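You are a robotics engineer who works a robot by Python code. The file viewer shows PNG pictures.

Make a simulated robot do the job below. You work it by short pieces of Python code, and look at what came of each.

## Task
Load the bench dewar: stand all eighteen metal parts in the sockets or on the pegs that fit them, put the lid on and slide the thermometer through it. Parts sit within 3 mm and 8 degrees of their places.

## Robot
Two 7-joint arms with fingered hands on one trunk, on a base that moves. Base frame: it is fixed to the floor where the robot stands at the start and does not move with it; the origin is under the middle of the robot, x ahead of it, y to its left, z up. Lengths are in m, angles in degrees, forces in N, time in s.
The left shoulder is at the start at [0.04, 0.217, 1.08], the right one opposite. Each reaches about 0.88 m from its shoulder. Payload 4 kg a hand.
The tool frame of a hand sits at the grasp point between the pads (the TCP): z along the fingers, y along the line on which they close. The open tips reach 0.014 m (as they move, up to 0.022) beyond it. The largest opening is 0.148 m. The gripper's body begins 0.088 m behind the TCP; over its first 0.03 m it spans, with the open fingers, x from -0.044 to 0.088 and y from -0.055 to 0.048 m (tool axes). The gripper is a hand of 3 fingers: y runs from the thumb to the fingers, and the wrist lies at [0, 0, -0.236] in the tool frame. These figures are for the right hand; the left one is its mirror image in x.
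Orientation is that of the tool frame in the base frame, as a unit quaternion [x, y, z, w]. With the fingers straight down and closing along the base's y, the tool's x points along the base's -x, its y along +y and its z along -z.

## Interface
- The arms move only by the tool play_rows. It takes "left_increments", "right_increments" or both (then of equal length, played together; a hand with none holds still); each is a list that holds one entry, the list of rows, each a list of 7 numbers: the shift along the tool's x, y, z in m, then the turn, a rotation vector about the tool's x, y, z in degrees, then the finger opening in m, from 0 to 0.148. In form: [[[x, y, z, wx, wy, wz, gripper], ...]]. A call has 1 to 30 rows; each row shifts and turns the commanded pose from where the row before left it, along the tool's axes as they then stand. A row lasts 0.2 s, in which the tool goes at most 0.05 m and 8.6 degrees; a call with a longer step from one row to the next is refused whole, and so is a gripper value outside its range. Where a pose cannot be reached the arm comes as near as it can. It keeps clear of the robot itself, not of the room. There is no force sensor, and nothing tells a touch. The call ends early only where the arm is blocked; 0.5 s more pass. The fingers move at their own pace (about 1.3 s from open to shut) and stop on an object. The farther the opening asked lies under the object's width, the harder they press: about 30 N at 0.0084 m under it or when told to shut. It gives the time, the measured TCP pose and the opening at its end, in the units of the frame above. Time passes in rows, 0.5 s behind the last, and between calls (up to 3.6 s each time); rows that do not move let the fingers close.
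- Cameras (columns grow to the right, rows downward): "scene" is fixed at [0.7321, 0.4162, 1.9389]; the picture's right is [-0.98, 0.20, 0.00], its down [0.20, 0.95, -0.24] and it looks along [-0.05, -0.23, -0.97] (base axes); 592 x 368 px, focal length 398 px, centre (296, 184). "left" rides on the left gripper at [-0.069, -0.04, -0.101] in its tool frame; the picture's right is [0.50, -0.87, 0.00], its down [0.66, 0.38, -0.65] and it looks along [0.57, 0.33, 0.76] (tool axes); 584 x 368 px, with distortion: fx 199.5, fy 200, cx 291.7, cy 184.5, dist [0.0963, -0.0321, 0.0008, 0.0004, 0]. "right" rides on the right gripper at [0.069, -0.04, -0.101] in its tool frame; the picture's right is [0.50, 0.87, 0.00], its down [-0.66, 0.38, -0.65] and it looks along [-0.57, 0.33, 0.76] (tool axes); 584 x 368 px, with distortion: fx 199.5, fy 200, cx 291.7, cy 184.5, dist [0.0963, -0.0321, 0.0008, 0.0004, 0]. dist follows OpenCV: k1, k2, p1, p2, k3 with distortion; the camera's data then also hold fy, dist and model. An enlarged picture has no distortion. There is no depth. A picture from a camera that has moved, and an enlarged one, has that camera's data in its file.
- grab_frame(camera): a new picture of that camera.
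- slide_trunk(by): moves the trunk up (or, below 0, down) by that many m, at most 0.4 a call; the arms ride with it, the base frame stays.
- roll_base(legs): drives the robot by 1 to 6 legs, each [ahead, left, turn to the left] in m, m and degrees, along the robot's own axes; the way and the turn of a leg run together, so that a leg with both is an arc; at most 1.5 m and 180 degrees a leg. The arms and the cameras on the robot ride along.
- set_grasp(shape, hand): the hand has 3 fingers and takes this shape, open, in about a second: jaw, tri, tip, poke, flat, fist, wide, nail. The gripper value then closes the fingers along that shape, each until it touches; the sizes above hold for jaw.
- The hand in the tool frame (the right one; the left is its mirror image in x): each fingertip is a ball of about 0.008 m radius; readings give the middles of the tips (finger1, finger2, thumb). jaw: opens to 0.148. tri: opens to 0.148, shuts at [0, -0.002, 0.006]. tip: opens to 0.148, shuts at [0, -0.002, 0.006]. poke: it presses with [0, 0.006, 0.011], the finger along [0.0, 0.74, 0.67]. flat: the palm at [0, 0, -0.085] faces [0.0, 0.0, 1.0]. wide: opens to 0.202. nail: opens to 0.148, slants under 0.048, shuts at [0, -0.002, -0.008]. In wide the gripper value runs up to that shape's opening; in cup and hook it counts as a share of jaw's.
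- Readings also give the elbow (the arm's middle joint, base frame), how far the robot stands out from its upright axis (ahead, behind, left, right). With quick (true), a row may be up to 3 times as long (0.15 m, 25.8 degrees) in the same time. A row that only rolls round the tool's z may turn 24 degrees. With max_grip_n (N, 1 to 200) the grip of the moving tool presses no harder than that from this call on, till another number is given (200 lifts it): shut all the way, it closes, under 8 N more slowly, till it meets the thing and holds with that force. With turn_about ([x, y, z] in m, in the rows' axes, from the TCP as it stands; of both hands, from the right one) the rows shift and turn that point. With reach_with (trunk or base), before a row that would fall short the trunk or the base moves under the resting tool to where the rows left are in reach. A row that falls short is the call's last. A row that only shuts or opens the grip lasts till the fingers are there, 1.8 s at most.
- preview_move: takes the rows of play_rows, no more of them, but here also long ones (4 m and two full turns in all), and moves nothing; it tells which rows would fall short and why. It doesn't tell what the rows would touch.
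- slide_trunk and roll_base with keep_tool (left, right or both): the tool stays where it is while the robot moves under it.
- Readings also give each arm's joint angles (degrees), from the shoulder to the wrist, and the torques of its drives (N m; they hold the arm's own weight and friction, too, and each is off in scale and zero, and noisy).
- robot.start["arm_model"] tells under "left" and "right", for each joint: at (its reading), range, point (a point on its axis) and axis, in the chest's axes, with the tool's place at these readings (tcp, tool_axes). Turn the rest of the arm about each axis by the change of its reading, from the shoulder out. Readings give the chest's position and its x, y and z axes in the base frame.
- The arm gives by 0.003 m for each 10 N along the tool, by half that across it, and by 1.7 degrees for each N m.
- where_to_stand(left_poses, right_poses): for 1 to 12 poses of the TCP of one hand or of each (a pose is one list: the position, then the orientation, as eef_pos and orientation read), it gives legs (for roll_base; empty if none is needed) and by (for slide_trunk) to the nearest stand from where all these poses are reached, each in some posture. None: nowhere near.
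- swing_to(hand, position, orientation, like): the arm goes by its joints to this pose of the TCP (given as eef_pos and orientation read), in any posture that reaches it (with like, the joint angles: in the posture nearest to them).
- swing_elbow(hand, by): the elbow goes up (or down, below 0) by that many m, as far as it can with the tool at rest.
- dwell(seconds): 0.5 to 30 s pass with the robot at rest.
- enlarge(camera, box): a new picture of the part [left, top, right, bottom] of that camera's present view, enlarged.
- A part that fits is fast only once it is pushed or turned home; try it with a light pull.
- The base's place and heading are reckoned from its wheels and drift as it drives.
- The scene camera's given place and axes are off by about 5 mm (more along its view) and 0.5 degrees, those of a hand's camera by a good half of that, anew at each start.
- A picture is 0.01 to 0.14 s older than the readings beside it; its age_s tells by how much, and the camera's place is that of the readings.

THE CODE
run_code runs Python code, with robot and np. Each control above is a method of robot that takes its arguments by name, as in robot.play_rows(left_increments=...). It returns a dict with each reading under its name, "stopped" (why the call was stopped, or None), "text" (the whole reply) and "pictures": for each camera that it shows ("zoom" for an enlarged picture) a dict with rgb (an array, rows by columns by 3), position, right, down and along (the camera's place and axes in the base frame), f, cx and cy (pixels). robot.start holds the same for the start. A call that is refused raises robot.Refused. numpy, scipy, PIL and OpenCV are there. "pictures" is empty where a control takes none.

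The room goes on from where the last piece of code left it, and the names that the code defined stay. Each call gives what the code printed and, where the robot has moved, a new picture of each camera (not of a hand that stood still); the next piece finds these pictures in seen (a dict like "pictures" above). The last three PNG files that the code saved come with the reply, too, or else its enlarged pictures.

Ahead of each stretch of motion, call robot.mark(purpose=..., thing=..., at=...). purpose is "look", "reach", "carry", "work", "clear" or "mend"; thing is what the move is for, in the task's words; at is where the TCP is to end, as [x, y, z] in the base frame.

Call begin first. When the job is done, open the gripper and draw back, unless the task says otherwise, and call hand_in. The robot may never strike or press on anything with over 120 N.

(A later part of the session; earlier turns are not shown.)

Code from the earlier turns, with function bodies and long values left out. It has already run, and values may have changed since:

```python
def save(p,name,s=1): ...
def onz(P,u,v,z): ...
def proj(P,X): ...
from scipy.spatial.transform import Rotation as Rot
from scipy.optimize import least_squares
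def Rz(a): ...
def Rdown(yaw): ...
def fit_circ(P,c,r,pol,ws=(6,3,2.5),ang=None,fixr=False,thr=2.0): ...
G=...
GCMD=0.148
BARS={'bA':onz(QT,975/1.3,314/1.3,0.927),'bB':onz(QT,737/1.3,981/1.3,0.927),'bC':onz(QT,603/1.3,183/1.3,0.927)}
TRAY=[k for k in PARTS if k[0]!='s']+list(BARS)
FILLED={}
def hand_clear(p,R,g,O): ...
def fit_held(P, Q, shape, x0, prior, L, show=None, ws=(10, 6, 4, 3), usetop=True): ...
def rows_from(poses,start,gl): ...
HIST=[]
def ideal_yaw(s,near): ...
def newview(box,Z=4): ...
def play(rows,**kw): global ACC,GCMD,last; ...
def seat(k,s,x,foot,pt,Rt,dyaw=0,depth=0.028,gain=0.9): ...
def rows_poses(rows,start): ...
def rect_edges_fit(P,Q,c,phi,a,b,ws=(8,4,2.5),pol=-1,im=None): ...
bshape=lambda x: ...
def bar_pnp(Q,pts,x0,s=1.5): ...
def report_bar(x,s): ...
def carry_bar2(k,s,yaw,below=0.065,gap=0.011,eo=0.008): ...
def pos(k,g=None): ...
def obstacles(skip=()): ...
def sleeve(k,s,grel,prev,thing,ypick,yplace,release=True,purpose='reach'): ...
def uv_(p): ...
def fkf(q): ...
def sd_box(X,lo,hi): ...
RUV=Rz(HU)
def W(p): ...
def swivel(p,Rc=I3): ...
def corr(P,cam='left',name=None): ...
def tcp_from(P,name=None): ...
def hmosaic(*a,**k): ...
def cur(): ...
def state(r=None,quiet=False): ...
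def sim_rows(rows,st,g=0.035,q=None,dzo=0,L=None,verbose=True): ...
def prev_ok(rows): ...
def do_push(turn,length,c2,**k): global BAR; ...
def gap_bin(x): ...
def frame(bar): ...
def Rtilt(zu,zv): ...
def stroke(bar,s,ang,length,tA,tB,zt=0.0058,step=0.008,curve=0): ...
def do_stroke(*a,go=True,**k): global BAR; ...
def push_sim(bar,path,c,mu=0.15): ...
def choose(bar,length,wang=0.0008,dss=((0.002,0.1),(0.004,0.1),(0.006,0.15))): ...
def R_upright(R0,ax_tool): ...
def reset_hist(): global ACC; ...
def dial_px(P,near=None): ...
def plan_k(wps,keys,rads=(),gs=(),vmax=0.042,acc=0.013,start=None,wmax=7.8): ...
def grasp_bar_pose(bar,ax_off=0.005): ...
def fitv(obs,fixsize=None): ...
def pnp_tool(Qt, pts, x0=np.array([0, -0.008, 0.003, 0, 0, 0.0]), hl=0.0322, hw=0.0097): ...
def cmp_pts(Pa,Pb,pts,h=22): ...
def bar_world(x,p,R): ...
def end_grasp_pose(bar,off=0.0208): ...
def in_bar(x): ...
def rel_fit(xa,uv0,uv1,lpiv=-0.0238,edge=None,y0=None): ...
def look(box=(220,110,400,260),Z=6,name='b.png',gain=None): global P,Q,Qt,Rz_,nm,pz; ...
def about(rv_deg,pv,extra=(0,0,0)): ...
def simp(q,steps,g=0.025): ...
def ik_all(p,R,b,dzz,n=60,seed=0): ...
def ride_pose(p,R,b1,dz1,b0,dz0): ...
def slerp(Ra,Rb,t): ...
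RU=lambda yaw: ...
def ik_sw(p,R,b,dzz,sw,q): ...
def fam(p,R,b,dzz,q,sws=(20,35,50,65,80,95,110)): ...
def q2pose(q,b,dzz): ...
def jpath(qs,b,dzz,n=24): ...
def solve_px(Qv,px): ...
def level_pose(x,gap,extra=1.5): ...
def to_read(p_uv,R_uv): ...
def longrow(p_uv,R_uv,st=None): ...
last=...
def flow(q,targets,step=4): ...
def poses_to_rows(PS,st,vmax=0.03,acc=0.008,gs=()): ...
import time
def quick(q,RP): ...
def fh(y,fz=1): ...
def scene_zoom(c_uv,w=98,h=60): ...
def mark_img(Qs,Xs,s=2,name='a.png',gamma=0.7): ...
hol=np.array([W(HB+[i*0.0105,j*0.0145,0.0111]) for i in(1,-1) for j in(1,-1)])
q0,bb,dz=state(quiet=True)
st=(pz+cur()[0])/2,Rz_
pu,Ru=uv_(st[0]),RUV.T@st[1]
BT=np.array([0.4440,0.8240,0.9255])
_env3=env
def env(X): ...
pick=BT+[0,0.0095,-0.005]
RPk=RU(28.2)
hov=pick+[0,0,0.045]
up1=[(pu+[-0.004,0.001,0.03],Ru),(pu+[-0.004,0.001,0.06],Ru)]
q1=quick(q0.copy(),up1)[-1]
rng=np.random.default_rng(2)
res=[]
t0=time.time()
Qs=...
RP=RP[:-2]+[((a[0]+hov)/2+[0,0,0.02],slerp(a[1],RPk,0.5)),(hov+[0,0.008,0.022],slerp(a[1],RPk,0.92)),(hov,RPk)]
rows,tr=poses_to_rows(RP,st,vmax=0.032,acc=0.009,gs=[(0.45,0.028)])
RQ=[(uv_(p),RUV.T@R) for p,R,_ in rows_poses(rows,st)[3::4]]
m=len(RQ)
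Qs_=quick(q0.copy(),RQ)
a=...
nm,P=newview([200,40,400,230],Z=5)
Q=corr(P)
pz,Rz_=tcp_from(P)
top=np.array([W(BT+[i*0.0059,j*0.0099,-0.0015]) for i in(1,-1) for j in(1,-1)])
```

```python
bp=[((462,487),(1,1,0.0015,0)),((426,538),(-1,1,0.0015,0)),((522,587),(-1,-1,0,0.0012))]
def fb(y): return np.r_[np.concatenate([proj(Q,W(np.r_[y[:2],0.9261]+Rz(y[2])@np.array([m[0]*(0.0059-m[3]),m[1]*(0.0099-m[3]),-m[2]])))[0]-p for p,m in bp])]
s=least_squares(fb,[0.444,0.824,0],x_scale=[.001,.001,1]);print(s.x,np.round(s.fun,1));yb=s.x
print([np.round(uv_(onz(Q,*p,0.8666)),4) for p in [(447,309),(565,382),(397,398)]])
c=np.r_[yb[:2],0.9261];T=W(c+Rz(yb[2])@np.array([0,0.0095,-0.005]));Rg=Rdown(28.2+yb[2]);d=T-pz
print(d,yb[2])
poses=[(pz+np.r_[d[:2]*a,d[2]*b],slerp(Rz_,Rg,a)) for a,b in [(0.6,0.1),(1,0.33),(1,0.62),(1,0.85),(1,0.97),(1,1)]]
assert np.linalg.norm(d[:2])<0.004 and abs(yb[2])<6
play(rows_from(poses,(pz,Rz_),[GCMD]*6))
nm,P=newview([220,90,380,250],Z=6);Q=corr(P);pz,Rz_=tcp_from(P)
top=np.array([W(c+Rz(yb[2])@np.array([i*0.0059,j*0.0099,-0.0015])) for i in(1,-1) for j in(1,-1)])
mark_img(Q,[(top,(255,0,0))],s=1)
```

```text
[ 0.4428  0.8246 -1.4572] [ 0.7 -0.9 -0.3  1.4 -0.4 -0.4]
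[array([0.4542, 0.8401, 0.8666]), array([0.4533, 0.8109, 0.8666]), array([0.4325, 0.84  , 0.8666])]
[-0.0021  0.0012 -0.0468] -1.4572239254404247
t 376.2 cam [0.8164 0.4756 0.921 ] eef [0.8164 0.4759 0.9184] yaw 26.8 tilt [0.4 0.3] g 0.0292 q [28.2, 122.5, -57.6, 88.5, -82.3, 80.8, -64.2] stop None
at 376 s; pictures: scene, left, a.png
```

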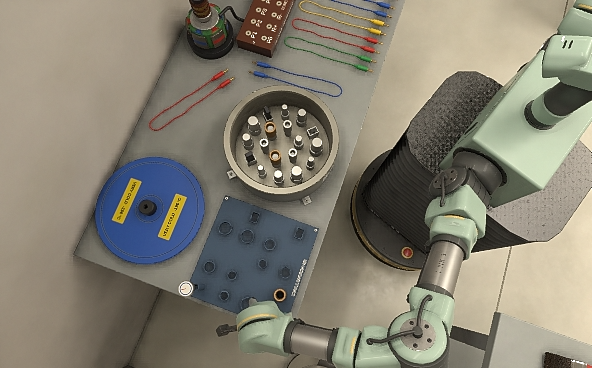

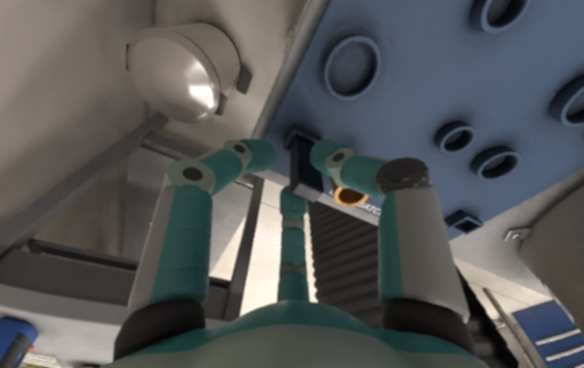

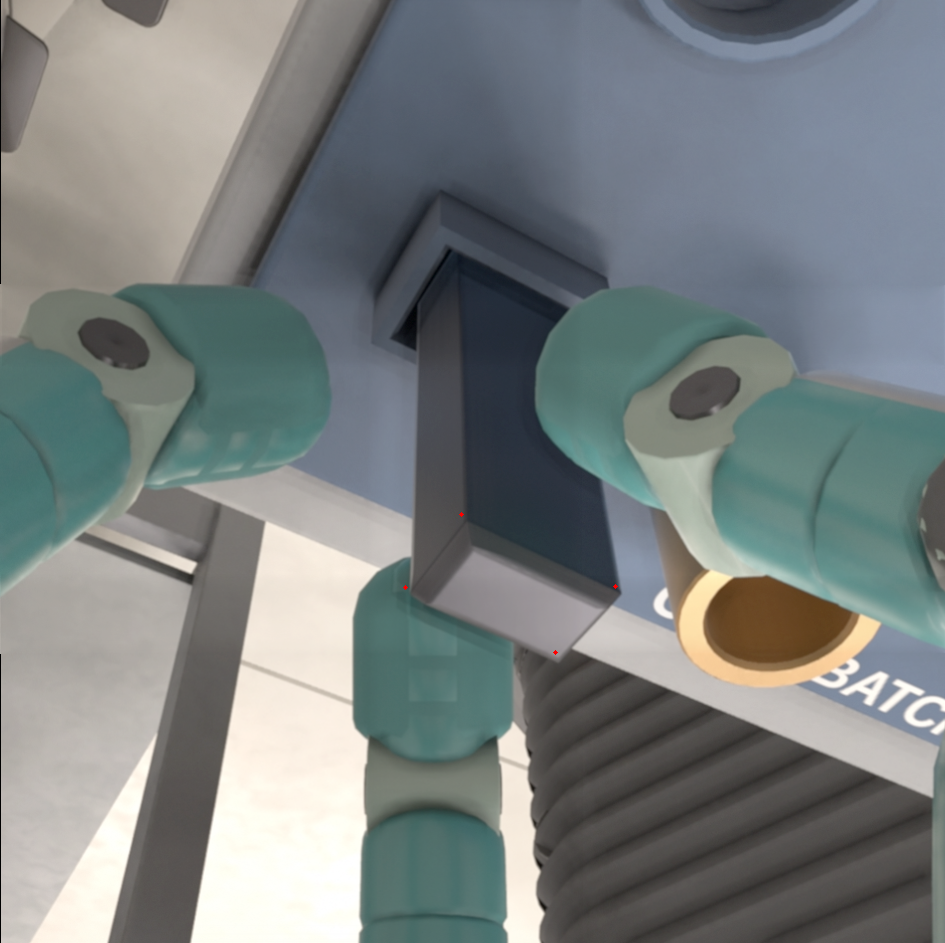

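```python
play([[0,0,0,0,0,0,0.010]],max_grip_n=12);print(last['left_fingertips'])
nm,P=newview([220,90,380,250],Z=6);Q=corr(P);pz,Rz_=tcp_from(P);Pg=P
mark_img(Q,[(top,(255,0,0))],s=1)
```

```text
t 377.6 cam [0.8163 0.4755 0.9208] eef [0.8162 0.4758 0.9182] yaw 26.8 tilt [0.38 0.26] g 0.0128 q [28.2, 122.5, -57.7, 88.5, -82.3, 80.8, -64.2] stop None
[[-0.0058, 0.0028, 0.0013], [0.0094, 0.0083, 0.0052], [0.0001, -0.0137, 0.0048]]
at 378 s; pictures: scene, left, a.png
```

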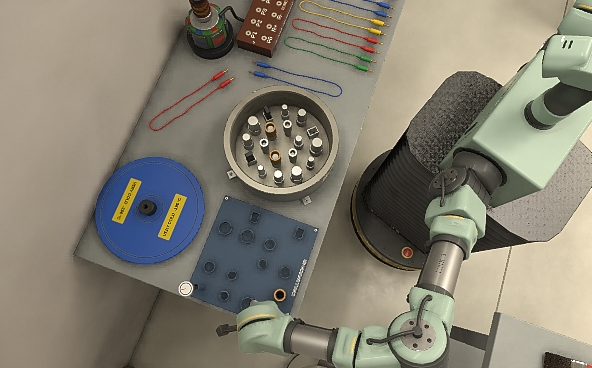

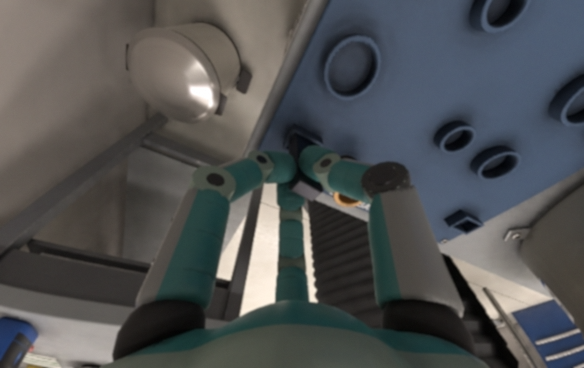

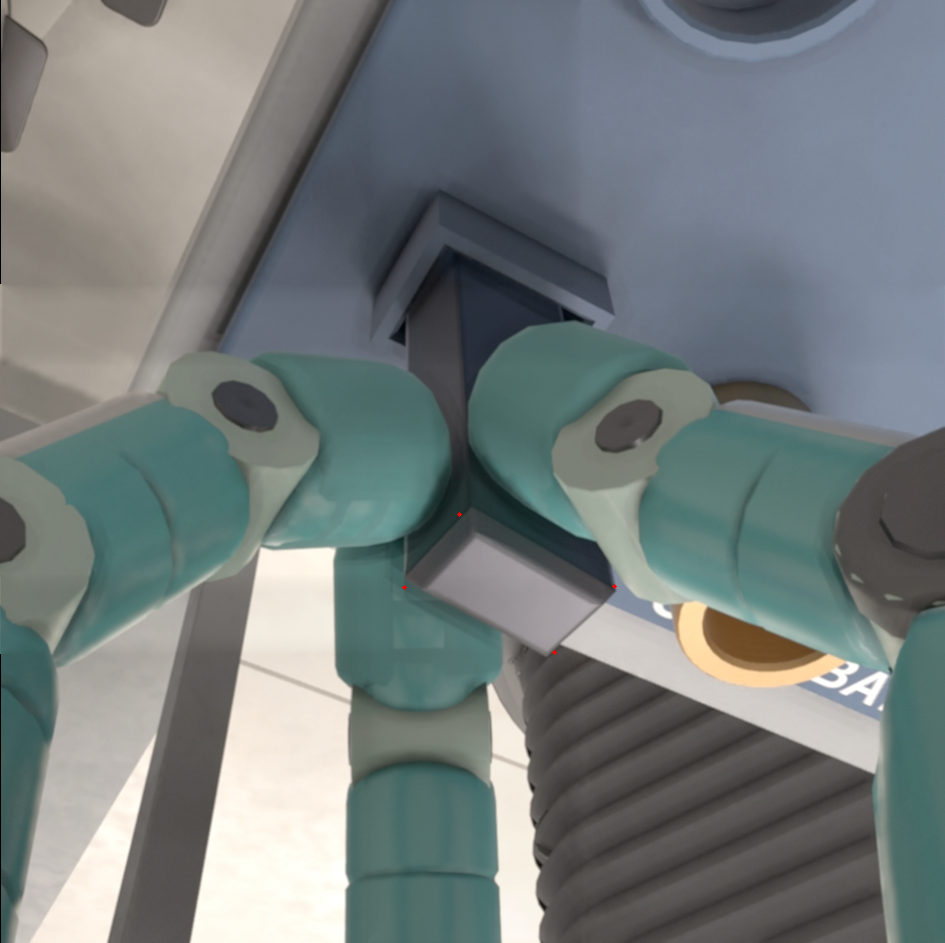

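```python
if 'bB' not in TRAY: TRAY.append('bB')
robot.mark(purpose='carry',thing='bar to its socket',at=[float(pos('R3')[0]),float(pos('R3')[1]),float(G['ZS']+0.038)])
play([[0,0,-0.003,0,0,0,0.010],[0,0,-0.005,0,0,0,0.010]]);print(last['left_fingertips'])
nm,P=newview([220,90,380,250],Z=6);Q=corr(P);pz,Rz_=tcp_from(P);save(P,'a.png')
print(cmp_pts(Pg,P,[(412,585),(475,530),(548,650),(605,590)],h=16))
```

```text
t 378.7 cam [0.8155 0.476  0.9267] eef [0.815  0.4761 0.926 ] yaw 26.8 tilt [0.43 0.28] g 0.0131 q [27.8, 123.1, -56.8, 88.3, -82.1, 81.8, -64.7] stop None
[[-0.0049, 0.0025, 0.0015], [0.0098, 0.0077, 0.0056], [0.0001, -0.0137, 0.0048]]
[(9.7, 3.8, 0.9), (6.9, 2.9, 0.99), (12.0, -4.0, 0.0), (9.3, -4.9, 0.85)]
at 379 s; pictures: scene, left, a.png
```

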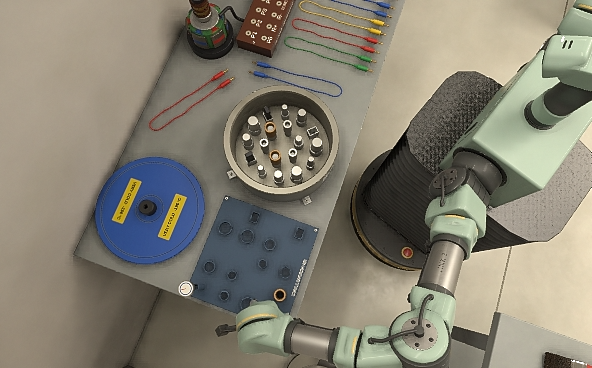

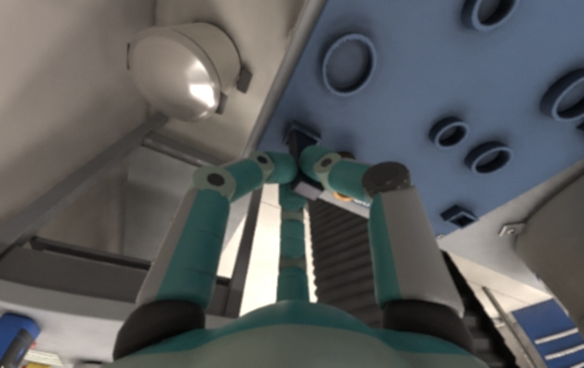

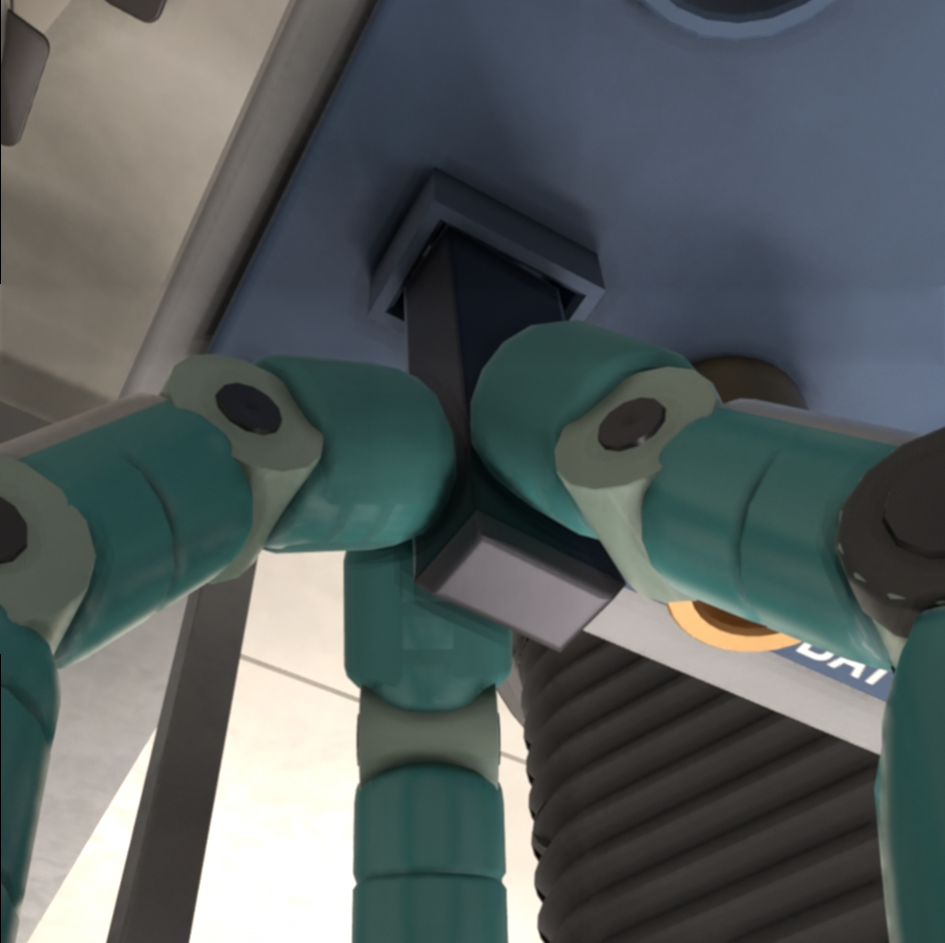

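```python
HIST[:]=HIST[-4:]
ok=carry_bar2('bB','R3',-17,below=0.065,gap=0.011,eo=0.008);print(ok)
if ok:
    state();print(last['left_fingertips'])
    nm,P=newview([130,0,460,215]);save(P,'p.png')
    Z=hmosaic('left',[243,80,341,210],Z=6);Q=corr(Z);pt,Rt=tcp_from(P);save(Z,'b.png',1.5)
```

```text
23 (0.0254, 'Sl3') (0.010267664896647714, 'Sl3') [0.6111 0.0252 0.9829]
t 383.8 cam [0.6109 0.0253 0.9834] eef [0.6106 0.0235 0.9827] yaw -16.9 tilt [ 0.12 -0.02] g 0.0137 q [-35.1, 138.4, 39.2, 114.5, -80.7, 82.3, -28.9] stop None
True
base [  0.0184   0.249  -20.7911] chest [0.0217 0.2464 1.0803] travel [-0.249, 0.256] q [-35.1 138.4  39.2 114.5 -80.7  82.3 -28.9] sw 57 stop None
  tcp [0.5066 0.3418 0.9827] elbow [0.383 0.586 1.301] {'dewar': (0.009, 27)} {'pedal': 0.417, 'leg': 0.409, 't2': 0.191}
[[-0.005, 0.0016, 0.0009], [0.0109, 0.006, 0.0051], [-0.0004, -0.0127, 0.0047]]
at 384 s; pictures: scene, left, p.png, b.png
```

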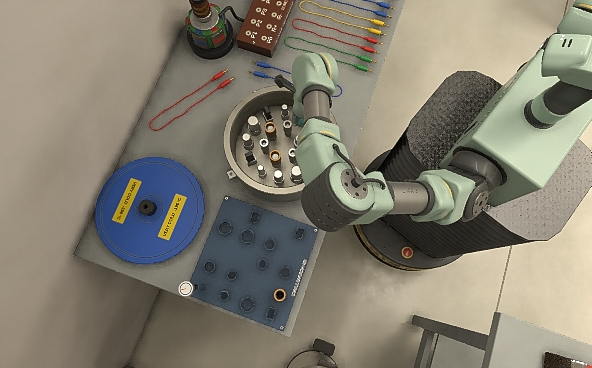

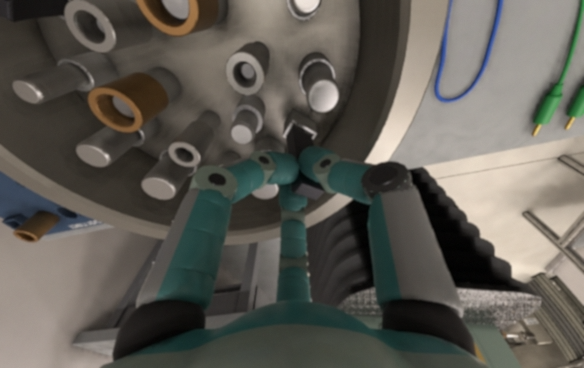

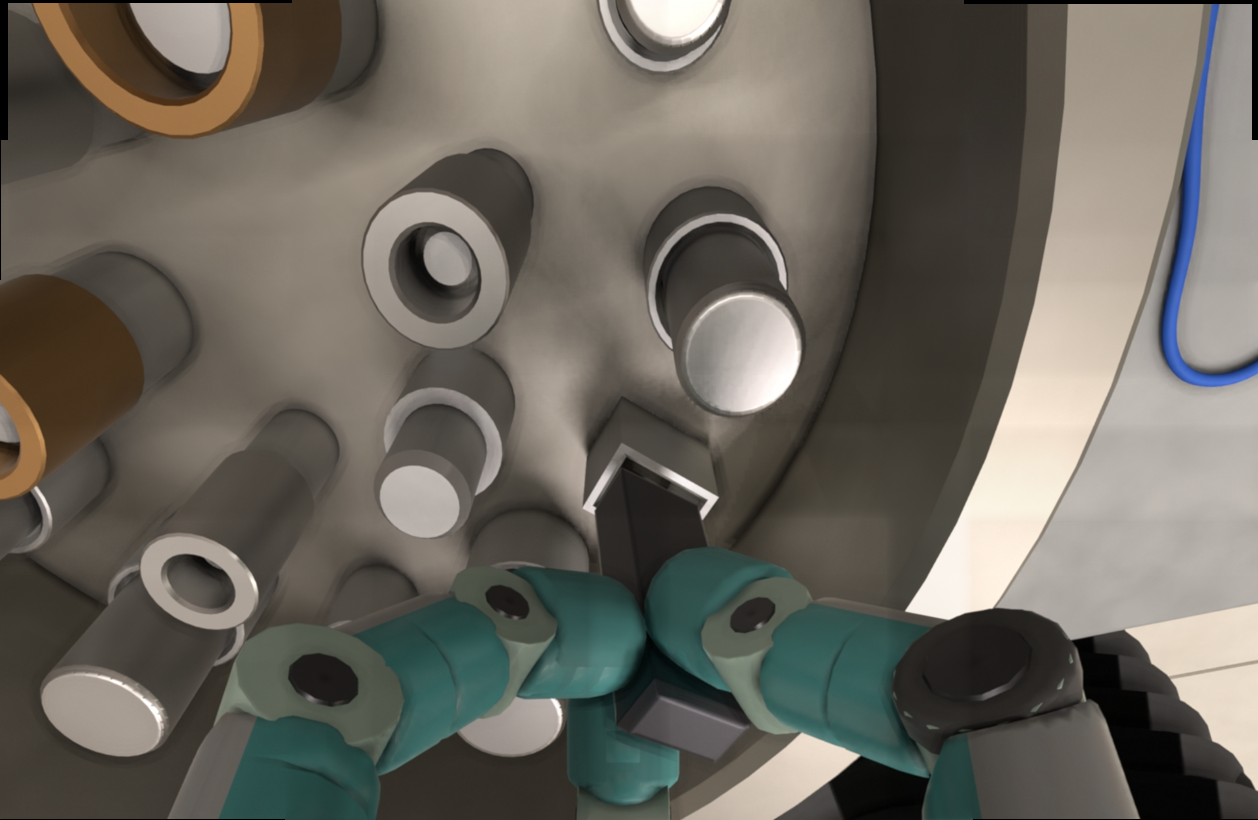

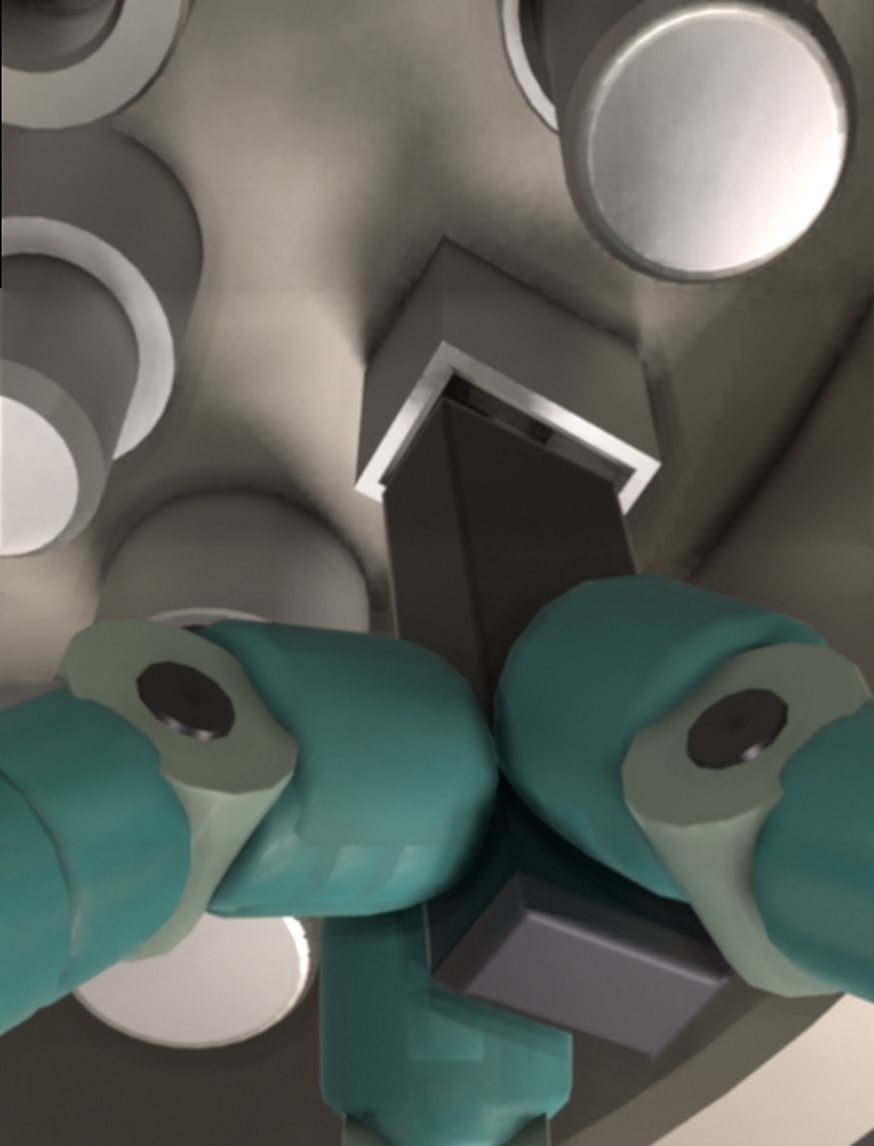

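```python
pts=[((1,-1,0.0015,0),(518,873)),((1,1,0.0015,0),(432,977)),((1,-1,0,0.0015),(528,911)),((1,1,0,0.0015),(466,991)),((-1,1,0,0.0015),(653,1055)),((-1,-1,0,0.0015),(722,980)),((1,-1,0.0685,0),(445,400)),((1,1,0.0685,0),(384,489)),((-1,-1,0.0685,0),(612,483))]
x,res=bar_pnp(Q,pts,np.r_[pt+Rt@np.array([0.008,-0.004,-0.005]),0,0,np.radians(22)]);print(res);foot=report_bar(x,'R3')
Qp=corr(P);im=P['rgb'].copy();c,ph,n=rect_edges_fit(P,Qp,pos('R3'),G['th']+np.radians(195),0.0269,0.0188,im=im);print('socket',c,np.round((c-pos('R3'))*1000,1),np.degrees(ph)-180,n)
def fs(y): return np.concatenate([proj(Q,y[:3]+Rz(y[3])@np.array([i*0.0269/2,j*0.0188/2,0]))[0]-((np.array(p)+0.5)/1.5-0.5) for (i,j),p in [((1,-1),(444,342)),((-1,-1),(661,464)),((1,1),(356,488))]]+[[(y[2]-G['ZS'])/0.001]])
s=least_squares(fs,np.r_[pos('R3'),13],x_scale=[.001,.001,.001,1]);print(s.x,np.round(s.fun,1))
for k in ['PB1']:
    f=fit_circ(Qp,pos(k),0.009,-1,ws=(12,4,2.5));print(k,f and (np.round((f['c']-pos(k))*1000,1),f['r'],f['n']))
x2,med,ng,nt=fit_held(Z,Q,bshape,x,lambda y:np.tile((y-x)/np.r_[[0.001]*3,0.02,0.02,0.02]/10,100),0.07,show='b.png',ws=(4,3));print(med,ng,nt);report_bar(x2,'R3')
```

```text
[ 0.9  0.5  1.3  1.8  0.3 -0.9 -1.5 -2.  -0.5 -0.8 -0.6  1.4 -0.8 -1.9 -0.1  2.7  1.  -0.6]
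top in tool [10.2 -6.3 -5.2] foot-target [ 3.4 -1.  12.1] tilt [6.14 0.16] yaw 12.766548203076631
socket [0.6026 0.0226 0.9069] [-0.7 -0.8  0. ] 12.332690978817254 30
[ 0.6018  0.0255  0.9071 12.9929] [-0.2  0.  -0.   0.1  0.3 -0.2  0.1]
PB1 (array([-1. ,  0.4,  0. ]), np.float64(0.009695631329238388), 55)
0.5035409460042359 156 199
top in tool [11.3 -6.1 -4.3] foot-target [ 3.5 -0.7 11.2] tilt [ 7.06 -0.02] yaw 12.1706826581404
at 384 s; pictures: b.png
```

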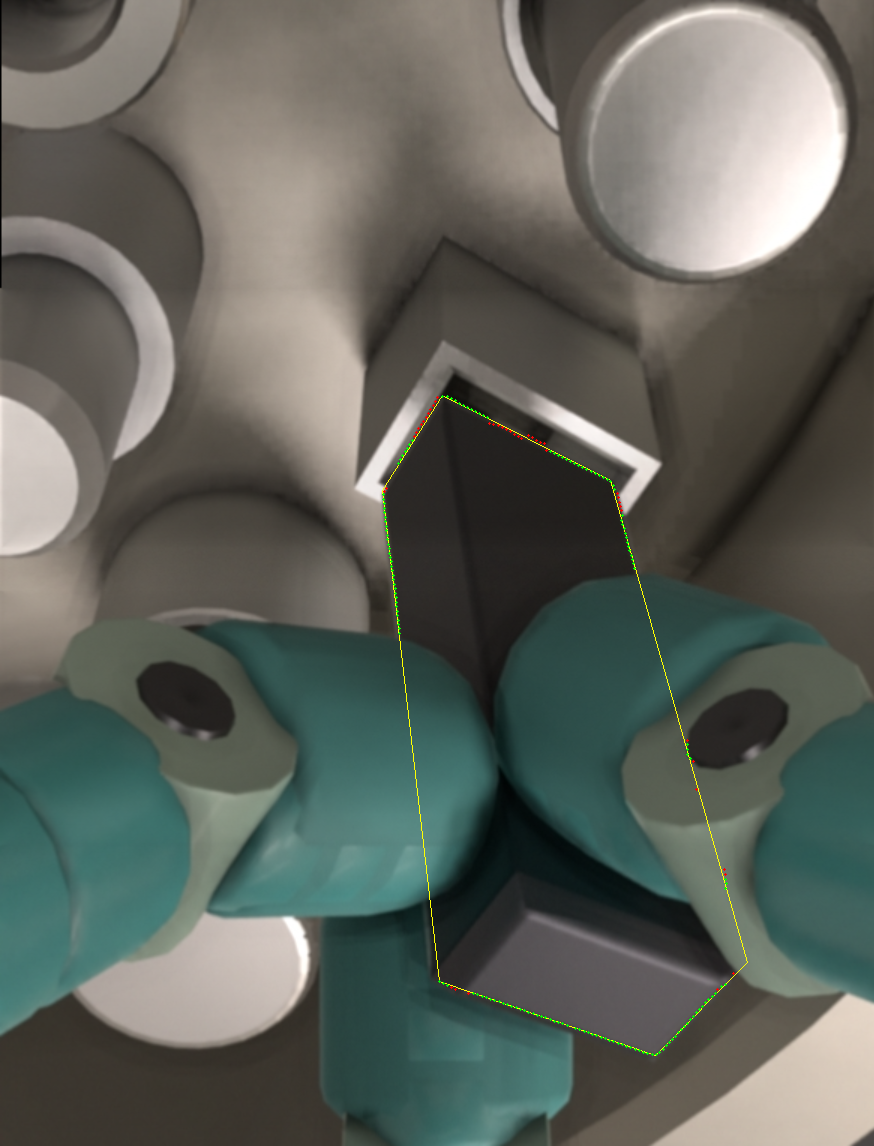

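```python
im=Z['rgb'].copy();c2,ph2,n2=rect_edges_fit(Z,Q,s.x[:3],np.radians(s.x[3]),0.0269,0.0188,ws=(4,2.5),im=im);print(c2,np.degrees(ph2),n2)
SK=np.r_[(s.x[:2]+c2[:2])/2,G['ZS']]
ax=np.array([-x[3],-x[4],1.]);ax/=np.linalg.norm(ax);rv=np.cross(ax,[0,0,1.])
tgt=SK+[0,0,0.0035];poses=[]
for f,fz in [(0.25,0.1),(0.65,0.4),(0.92,0.8),(1,1)]:
    dR=Rot.from_rotvec(rv*f).as_matrix();ft=np.r_[foot[:2]+(tgt[:2]-foot[:2])*f,foot[2]+(tgt[2]-foot[2])*fz];poses.append((ft+dR@(pt-foot),dR@Rt))
rows=rows_from(poses,(pt,Rt),[GCMD]*4)
pe,Re=poses[-1];print(pe,[hand_clear(pe-[0,0,0.0315],Re,g,obstacles(['R3'])) for g in (0.013,0.021)])
print(prev_ok(rows+rows_from([(pe-[0,0,0.0315],Re)],(pe,Re),[GCMD])))
play(rows);print(last['left_fingertips'])
nm,P=newview([130,0,460,215]);save(P,'p.png')
Z=hmosaic('left',[243,80,341,210],Z=6);Q=corr(Z);pt,Rt=tcp_from(P);save(Z,'b.png',1.5)
```

```text
[0.602  0.0254 0.9071] 12.981083525731293 49
[0.6129 0.0285 0.974 ] [(0.0028476457304137913, 'Sl3'), (0.0009371073220090596, 'PB1')]
True
t 385.2 cam [0.6127 0.0268 0.9736] eef [0.612  0.0284 0.9736] yaw -16.9 tilt [-6.13 -0.11] g 0.0137 q [-37.6, 135.7, 39.2, 111.4, -77.1, 83.2, -34.6] stop None
[[-0.005, 0.0016, 0.0009], [0.0109, 0.006, 0.0051], [-0.0004, -0.0127, 0.0047]]
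at 385 s; pictures: scene, left, p.png, b.png
```

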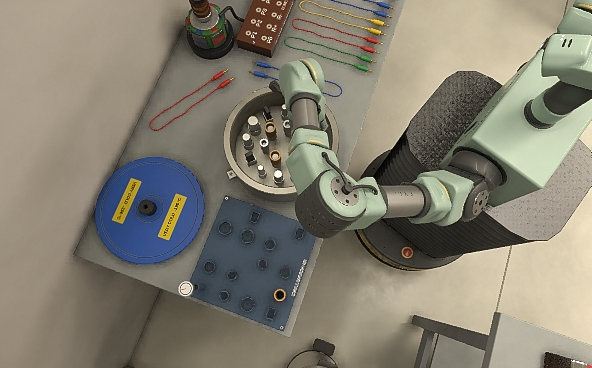

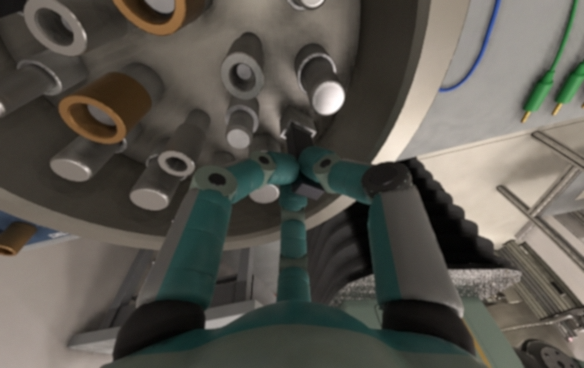

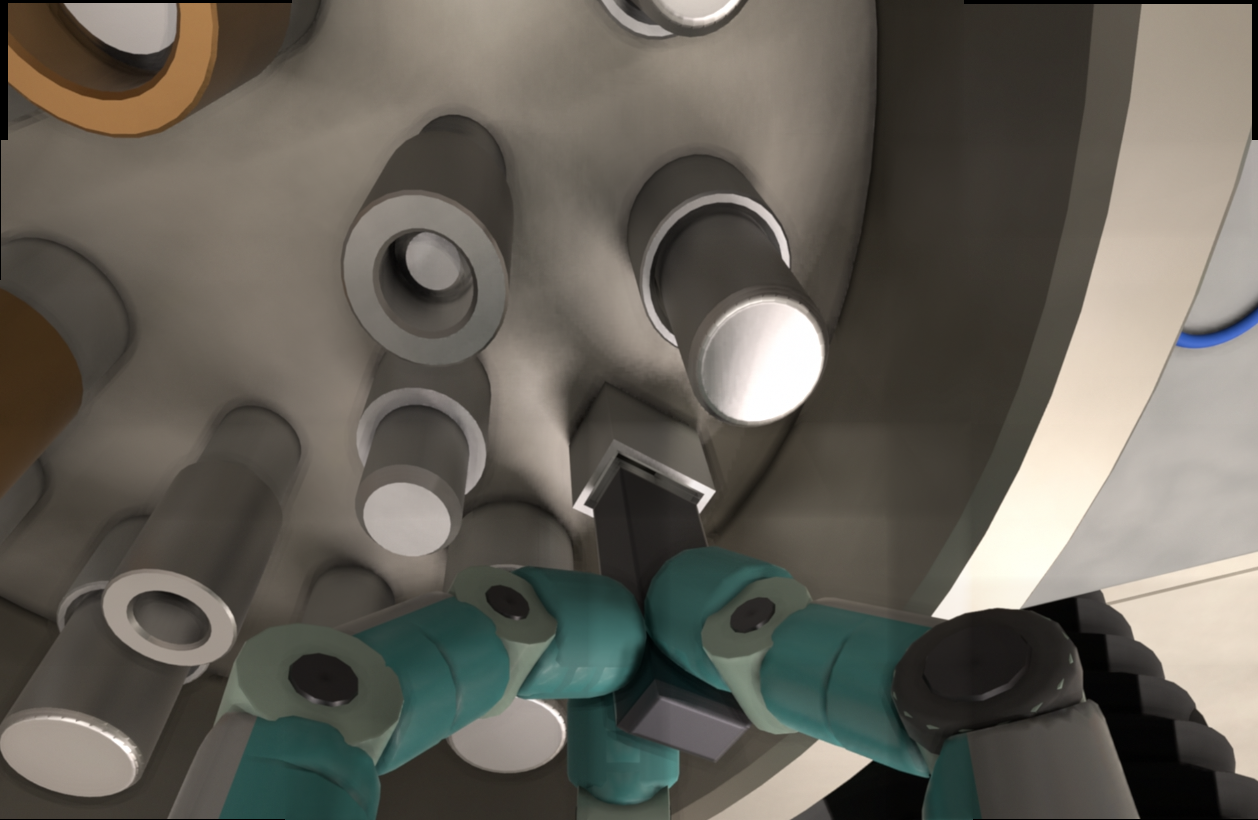

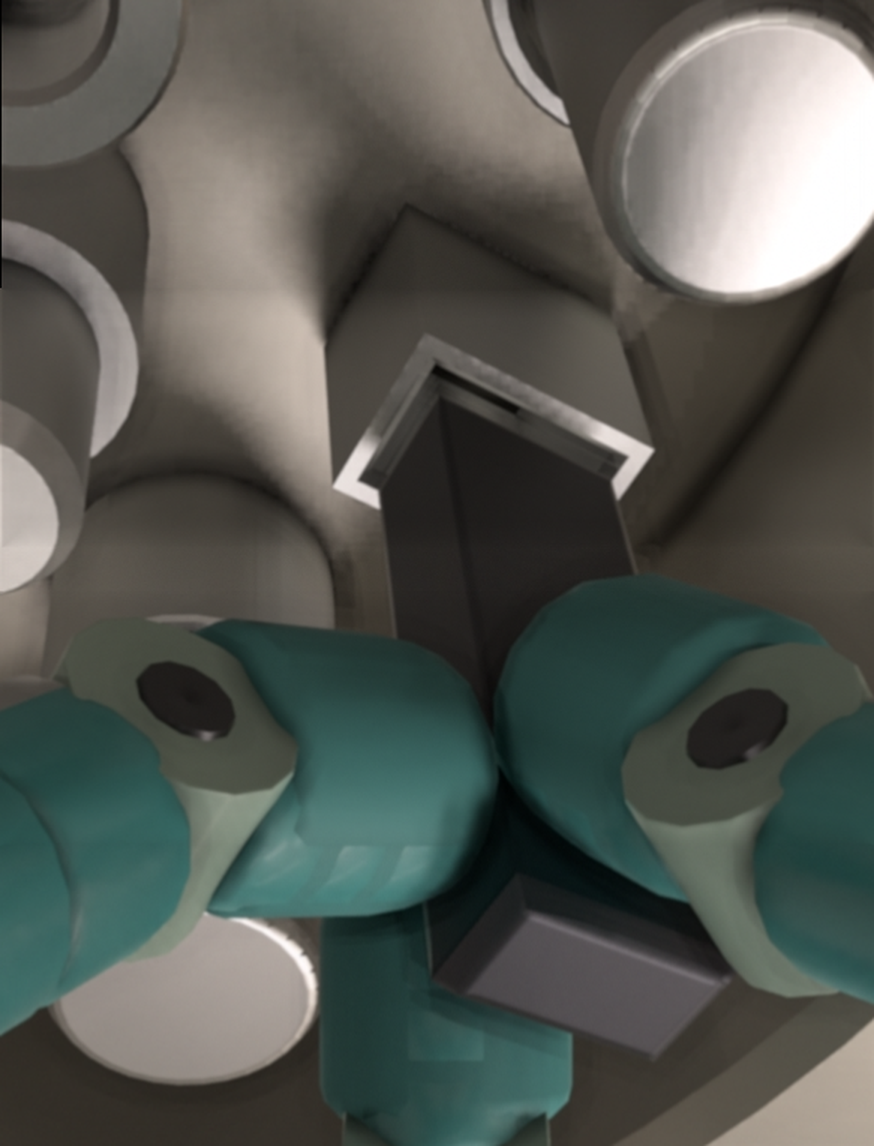

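```python
pts=pts[:6]+[((1,-1,0.0685,0),(441,398)),((1,1,0.0685,0),(380,488)),((-1,-1,0.0685,0),(610,481))]
x,res=bar_pnp(Q,pts,np.r_[pt+Rt@np.array([0.010,-0.006,-0.005]),0,0,np.radians(13)]);print(res);foot=report_bar(x,'R3')
def fs(y): return np.concatenate([proj(Q,y[:3]+Rz(y[3])@np.array([i*0.0269/2,j*0.0188/2,0]))[0]-((np.array(p)+0.5)/1.5-0.5) for (i,j),p in [((1,-1),(426,334)),((-1,-1),(655,450)),((1,1),(333,487))]]+[[(y[2]-G['ZS'])/0.001]])
s=least_squares(fs,np.r_[pos('R3'),13],x_scale=[.001,.001,.001,1]);print(s.x,np.round(s.fun,1))
c2,ph2,n2=rect_edges_fit(Z,Q,s.x[:3],np.radians(s.x[3]),0.0269,0.0188,ws=(4,2.5));print(c2,np.degrees(ph2),n2)
print('foot - socket (bar axes)',np.round(Rz(-13)@(foot-c2)*1000,1))
```

```text
[ 0.9  0.5  1.   2.   0.4 -0.9 -1.7 -1.8 -0.4 -0.8 -0.4  1.1 -0.4 -1.8  0.3  2.4  0.3 -0.5]
top in tool [10.  -6.4 -5.5] foot-target [-1.2  0.4  3.4] tilt [0.08 0.2 ] yaw 12.780613055319721
[ 0.6014  0.0241  0.9074 12.9884] [-0.2 -0.2 -0.4  0.2  0.6  0.   0.5]
[0.6015 0.024  0.9074] 12.868076081287612 46
foot - socket (bar axes) [ 0.5 -0.4  3. ]
at 385 s; pictures: none, as the robot has not moved
```

```python
d=np.r_[(c2-foot)[:2],-(foot[2]-c2[2])-0.0255]
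poses=[(pt+np.r_[d[:2]*a,d[2]*b],Rt) for a,b in [(0.8,0.04),(1,0.13),(1,0.3),(1,0.55),(1,0.8),(1,0.95),(1,1)]]
play(rows_from(poses,(pt,Rt),[GCMD]*7));print(last['left_fingertips'])
nm,P=newview([190,50,400,225],Z=5);save(P,'a.png')
```

```text
t 387.3 cam [0.6125 0.0291 0.9435] eef [0.6124 0.0264 0.9436] yaw -16.9 tilt [-6.04 -0.05] g 0.0136 q [-41.1, 134.9, 39.3, 113.3, -79.4, 79.5, -31.2] stop None
[[-0.0044, 0.0023, 0.0021], [0.0109, 0.006, 0.0051], [-0.0004, -0.0127, 0.0047]]
at 387 s; pictures: scene, left, a.png
```

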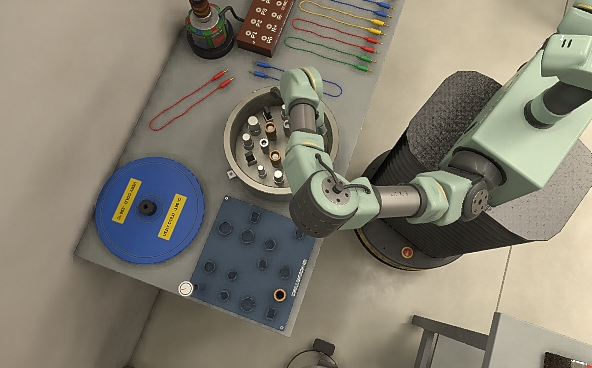

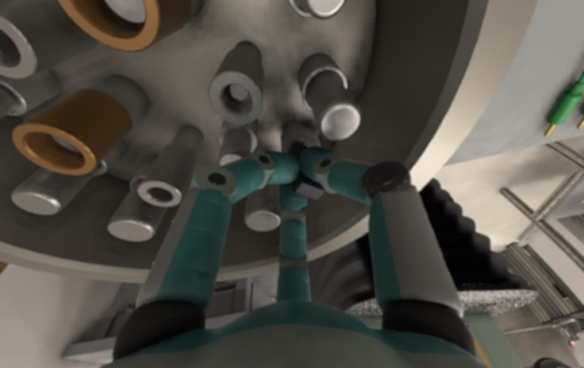

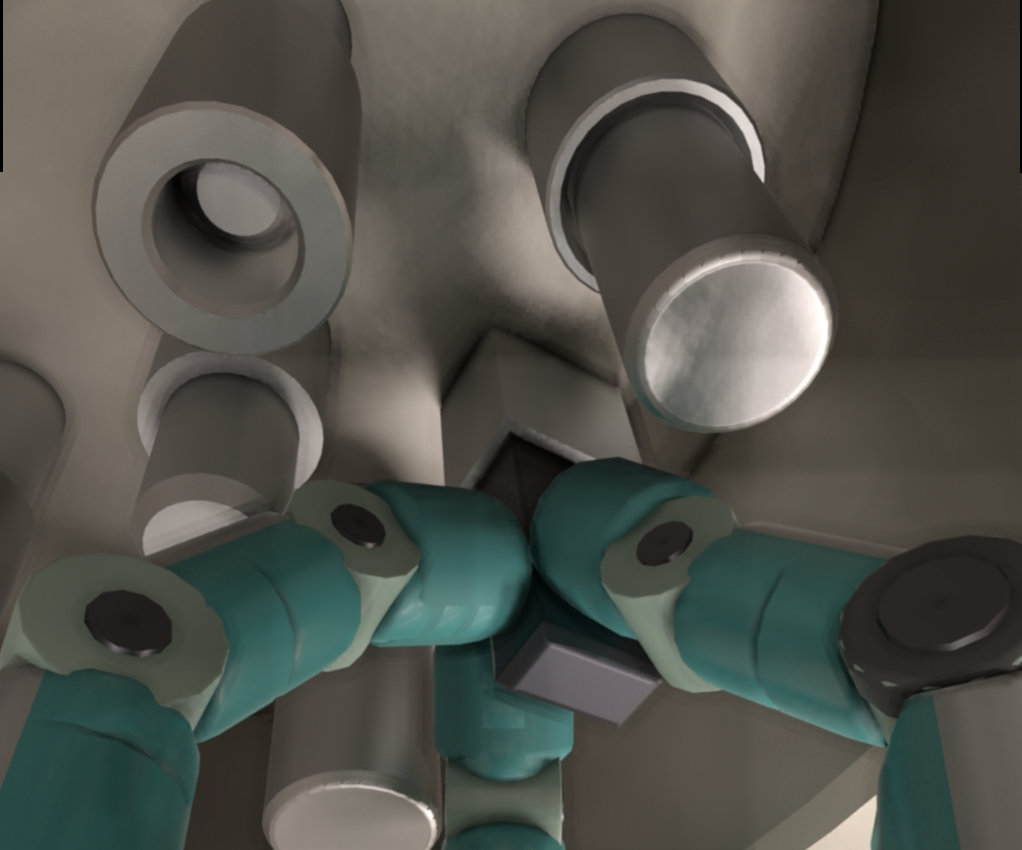

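```python
FILLED['R3']='bB'
O=obstacles(['PB1']);T=pos('PB1').copy();T[2]=0.944
for yaw in range(-60,130,6): print(yaw,[ (round(a[0]*1000,1),a[1]) for a in (hand_clear(T,Rdown(yaw),0.030,O),hand_clear(T,Rdown(yaw),0.036,O))])
print(ideal_yaw('PB1',88))
```

```text
-60 [(-0.9, 'R3'), (-2.9, 'R3')]
-54 [(-0.6, 'R3'), (-2.6, 'R3')]
-48 [(0.4, 'R3'), (-1.5, 'R3')]
-42 [(2.2, 'R3'), (0.5, 'R3')]
-36 [(4.5, 'R3'), (3.1, 'R3')]
-30 [(3.0, 'Sl3'), (1.9, 'Sl3')]
-24 [(0.7, 'Sl3'), (-0.8, 'Sl3')]
-18 [(-1.1, 'Sl3'), (-3.0, 'Sl3')]
-12 [(-2.2, 'Sl3'), (-4.5, 'Sl3')]
-6 [(-2.6, 'Sl3'), (-5.3, 'Sl3')]
0 [(-2.6, 'Sl3'), (-5.2, 'Sl3')]
6 [(-2.5, 'Sl3'), (-5.2, 'Sl3')]
12 [(-2.2, 'PS1'), (-4.5, 'PS2')]
18 [(-3.4, 'PS1'), (-6.1, 'PS1')]
24 [(-3.8, 'PS1'), (-6.8, 'PS2')]
30 [(-3.7, 'PS1'), (-6.7, 'PS2')]
36 [(-3.6, 'PS2'), (-6.5, 'PS1')]
42 [(-2.6, 'PS1'), (-5.2, 'PS1')]
48 [(-1.2, 'PS1'), (-3.1, 'PS1')]
54 [(-0.9, 'R3'), (-2.9, 'R3')]
60 [(-0.9, 'R3'), (-2.9, 'R3')]
66 [(-0.6, 'R3'), (-2.6, 'R3')]
72 [(0.4, 'R3'), (-1.5, 'R3')]
78 [(2.2, 'R3'), (0.5, 'R3')]
84 [(4.5, 'R3'), (3.1, 'R3')]
90 [(3.0, 'Sl3'), (1.9, 'Sl3')]
96 [(0.7, 'Sl3'), (-0.8, 'Sl3')]
102 [(-1.1, 'Sl3'), (-3.0, 'Sl3')]
108 [(-2.2, 'Sl3'), (-4.5, 'Sl3')]
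114 [(-2.6, 'Sl3'), (-5.3, 'Sl3')]
120 [(-2.6, 'Sl3'), (-5.2, 'Sl3')]
126 [(-2.5, 'Sl3'), (-5.2, 'Sl3')]
87.99060732715279
at 387 s; pictures: none, as the robot has not moved
```

```python
HIST[:]=HIST[-4:]
sleeve('B2','PB1',0.021,'R3','brass sleeve',8,-36)
```

```text
B2 rows 17 clear (0.0023, 'Sl3') target [0.7793 0.4277 0.9261]
t 388.2 cam [0.6128 0.0263 0.9433] eef [0.6129 0.026  0.9429] yaw -16.8 tilt [-5.89 -0.07] g 0.0196 q [-41.2, 135.0, 39.3, 113.1, -79.4, 79.5, -31.3] stop None
t 392.2 cam [0.779  0.4297 0.9274] eef [0.7797 0.4276 0.9255] yaw 7.8 tilt [0.13 0.1 ] g 0.0444 q [50.2, 117.6, -57.1, 101.2, -104.7, 100.1, -72.5] stop None
V83 ['B2']
model top in tool [ 1.2  0.4 31.1] view d [ 1.2 -1.9 -0.3]
seen [0.7791 0.428  0.8951] 0.014406614435530223 57 off [ -1.1   0.2 -31.1]
t 393.6 cam [0.7782 0.4287 0.8925] eef [0.7782 0.4279 0.8923] yaw 7.8 tilt [0.01 0.21] g 0.0444 q [52.9, 116.3, -63.2, 102.5, -105.1, 95.3, -69.5] stop None
down True (68, np.float64(0.01448884953710226), array([-0.4,  0.5,  2.6]))
B2 PB1 rows 17 clear ((0.023, 'Sl3'), (0.0173, 'PS2')) target [0.648  0.0459 0.9811]
t 398.4 cam [0.648  0.0446 0.9819] eef [0.6472 0.0425 0.9808] yaw -36.0 tilt [0.   0.13] g 0.0333 q [-34.5, 133.8, 37.3, 111.4, -84.0, 86.6, -55.4] stop None
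[[-0.016, 0.0092, 0.0043], [0.0168, 0.0108, 0.0041], [0.0, -0.0208, 0.004]]
V84 {'Ss2': 0.2, 'Sm3': 0.0, 'HPB1': 0.4} view d [ 0.  -1.  -1.1]
fit 0.25 229 256 tips [ 0.9 -1. ] top in tool [ 1.2 -1.  -2.5] foot-target [ 0.8 -4.   9.5] tilt [ 2.38 -1.33]
at 398 s; pictures: scene, left, p.png, c.png
```

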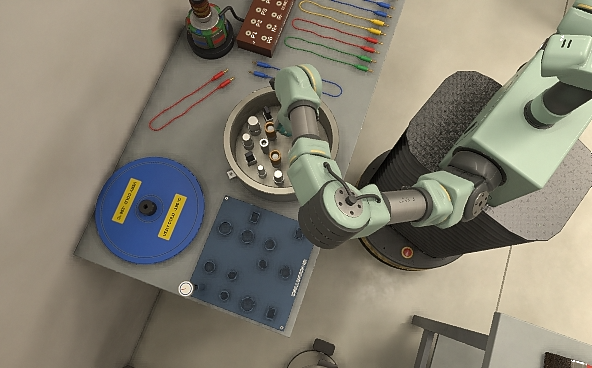

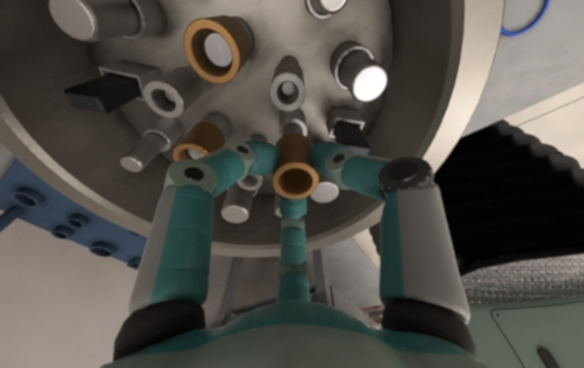

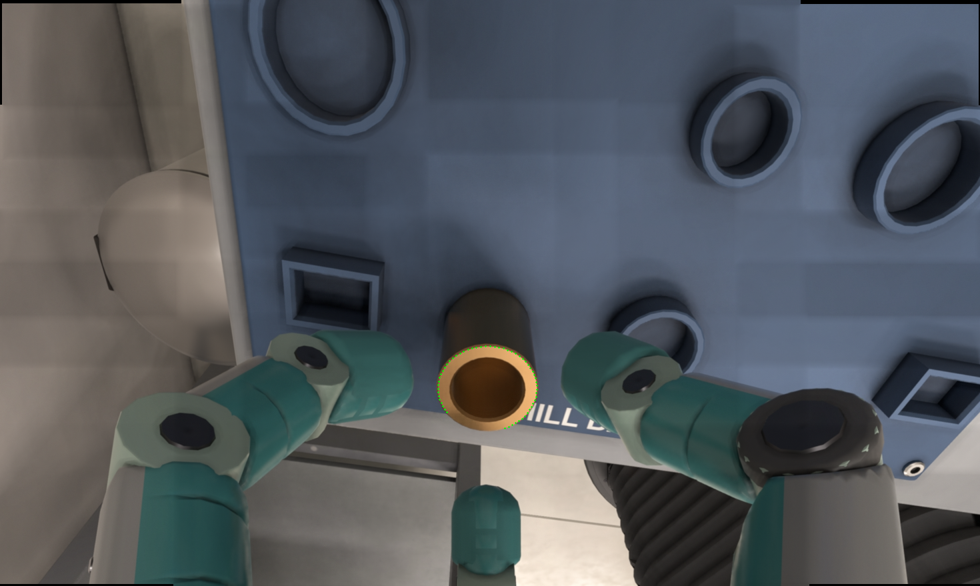

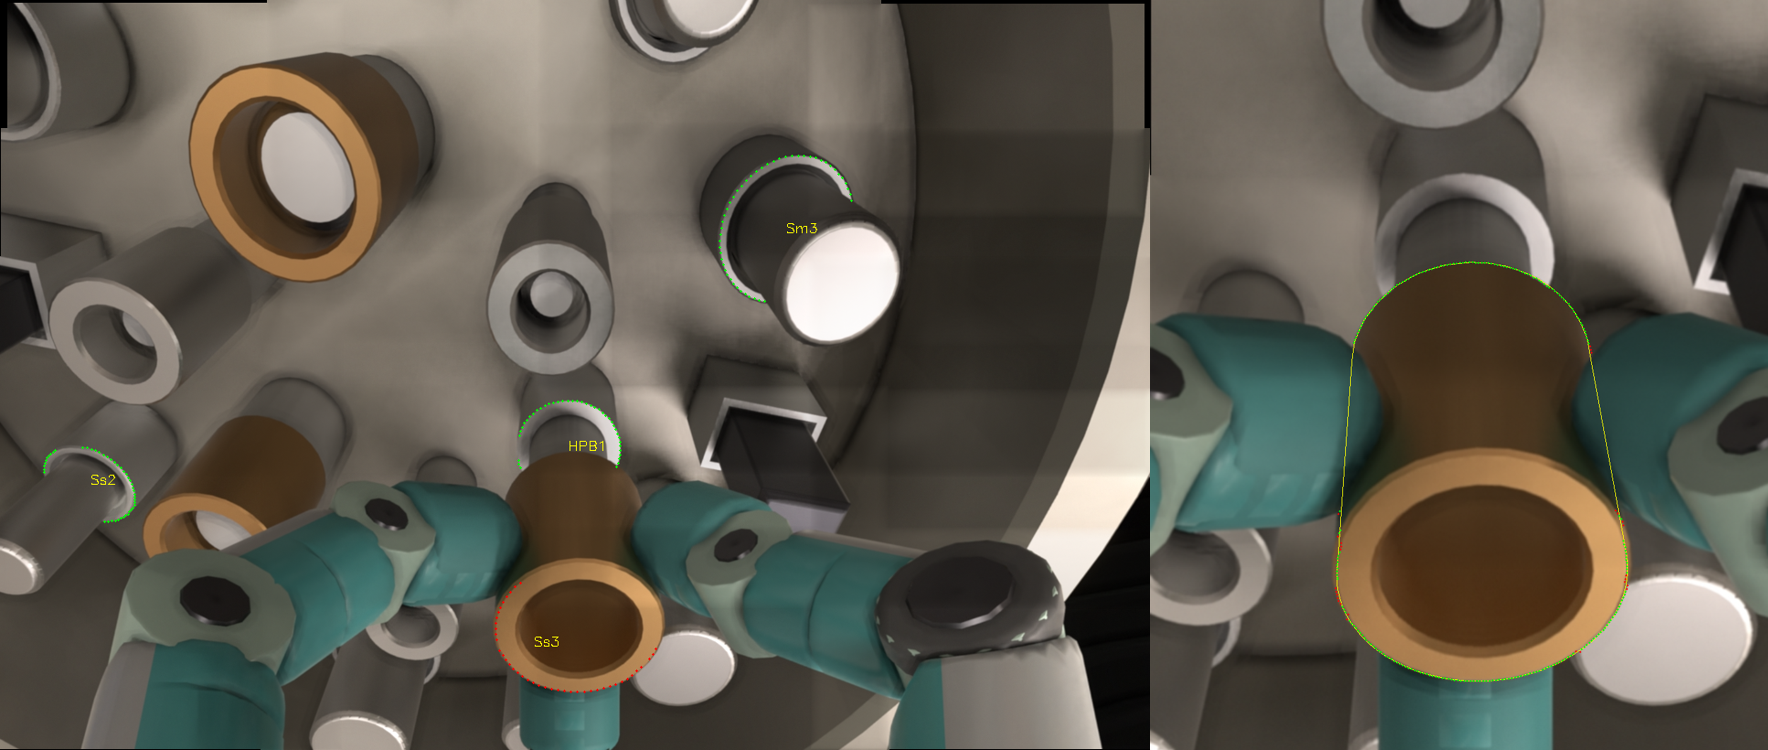

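```python
nm,P=seat('B2','PB1',x,foot,pt,Rt);print(last['left_fingertips'])
```

```text
expect [0.6496 0.0458 0.9443] clear (0.005517461331643584, 'R3')
t 400.5 cam [0.6481 0.0482 0.9456] eef [0.6486 0.0474 0.9451] yaw -36.0 tilt [-2.35  1.46] g 0.0339 q [-38.9, 132.9, 36.0, 111.7, -84.1, 83.2, -54.7] stop None
[[-0.016, 0.0092, 0.0043], [0.0167, 0.0089, 0.004], [0.0, -0.0216, 0.0038]]
at 401 s; pictures: scene, left, a.png
```

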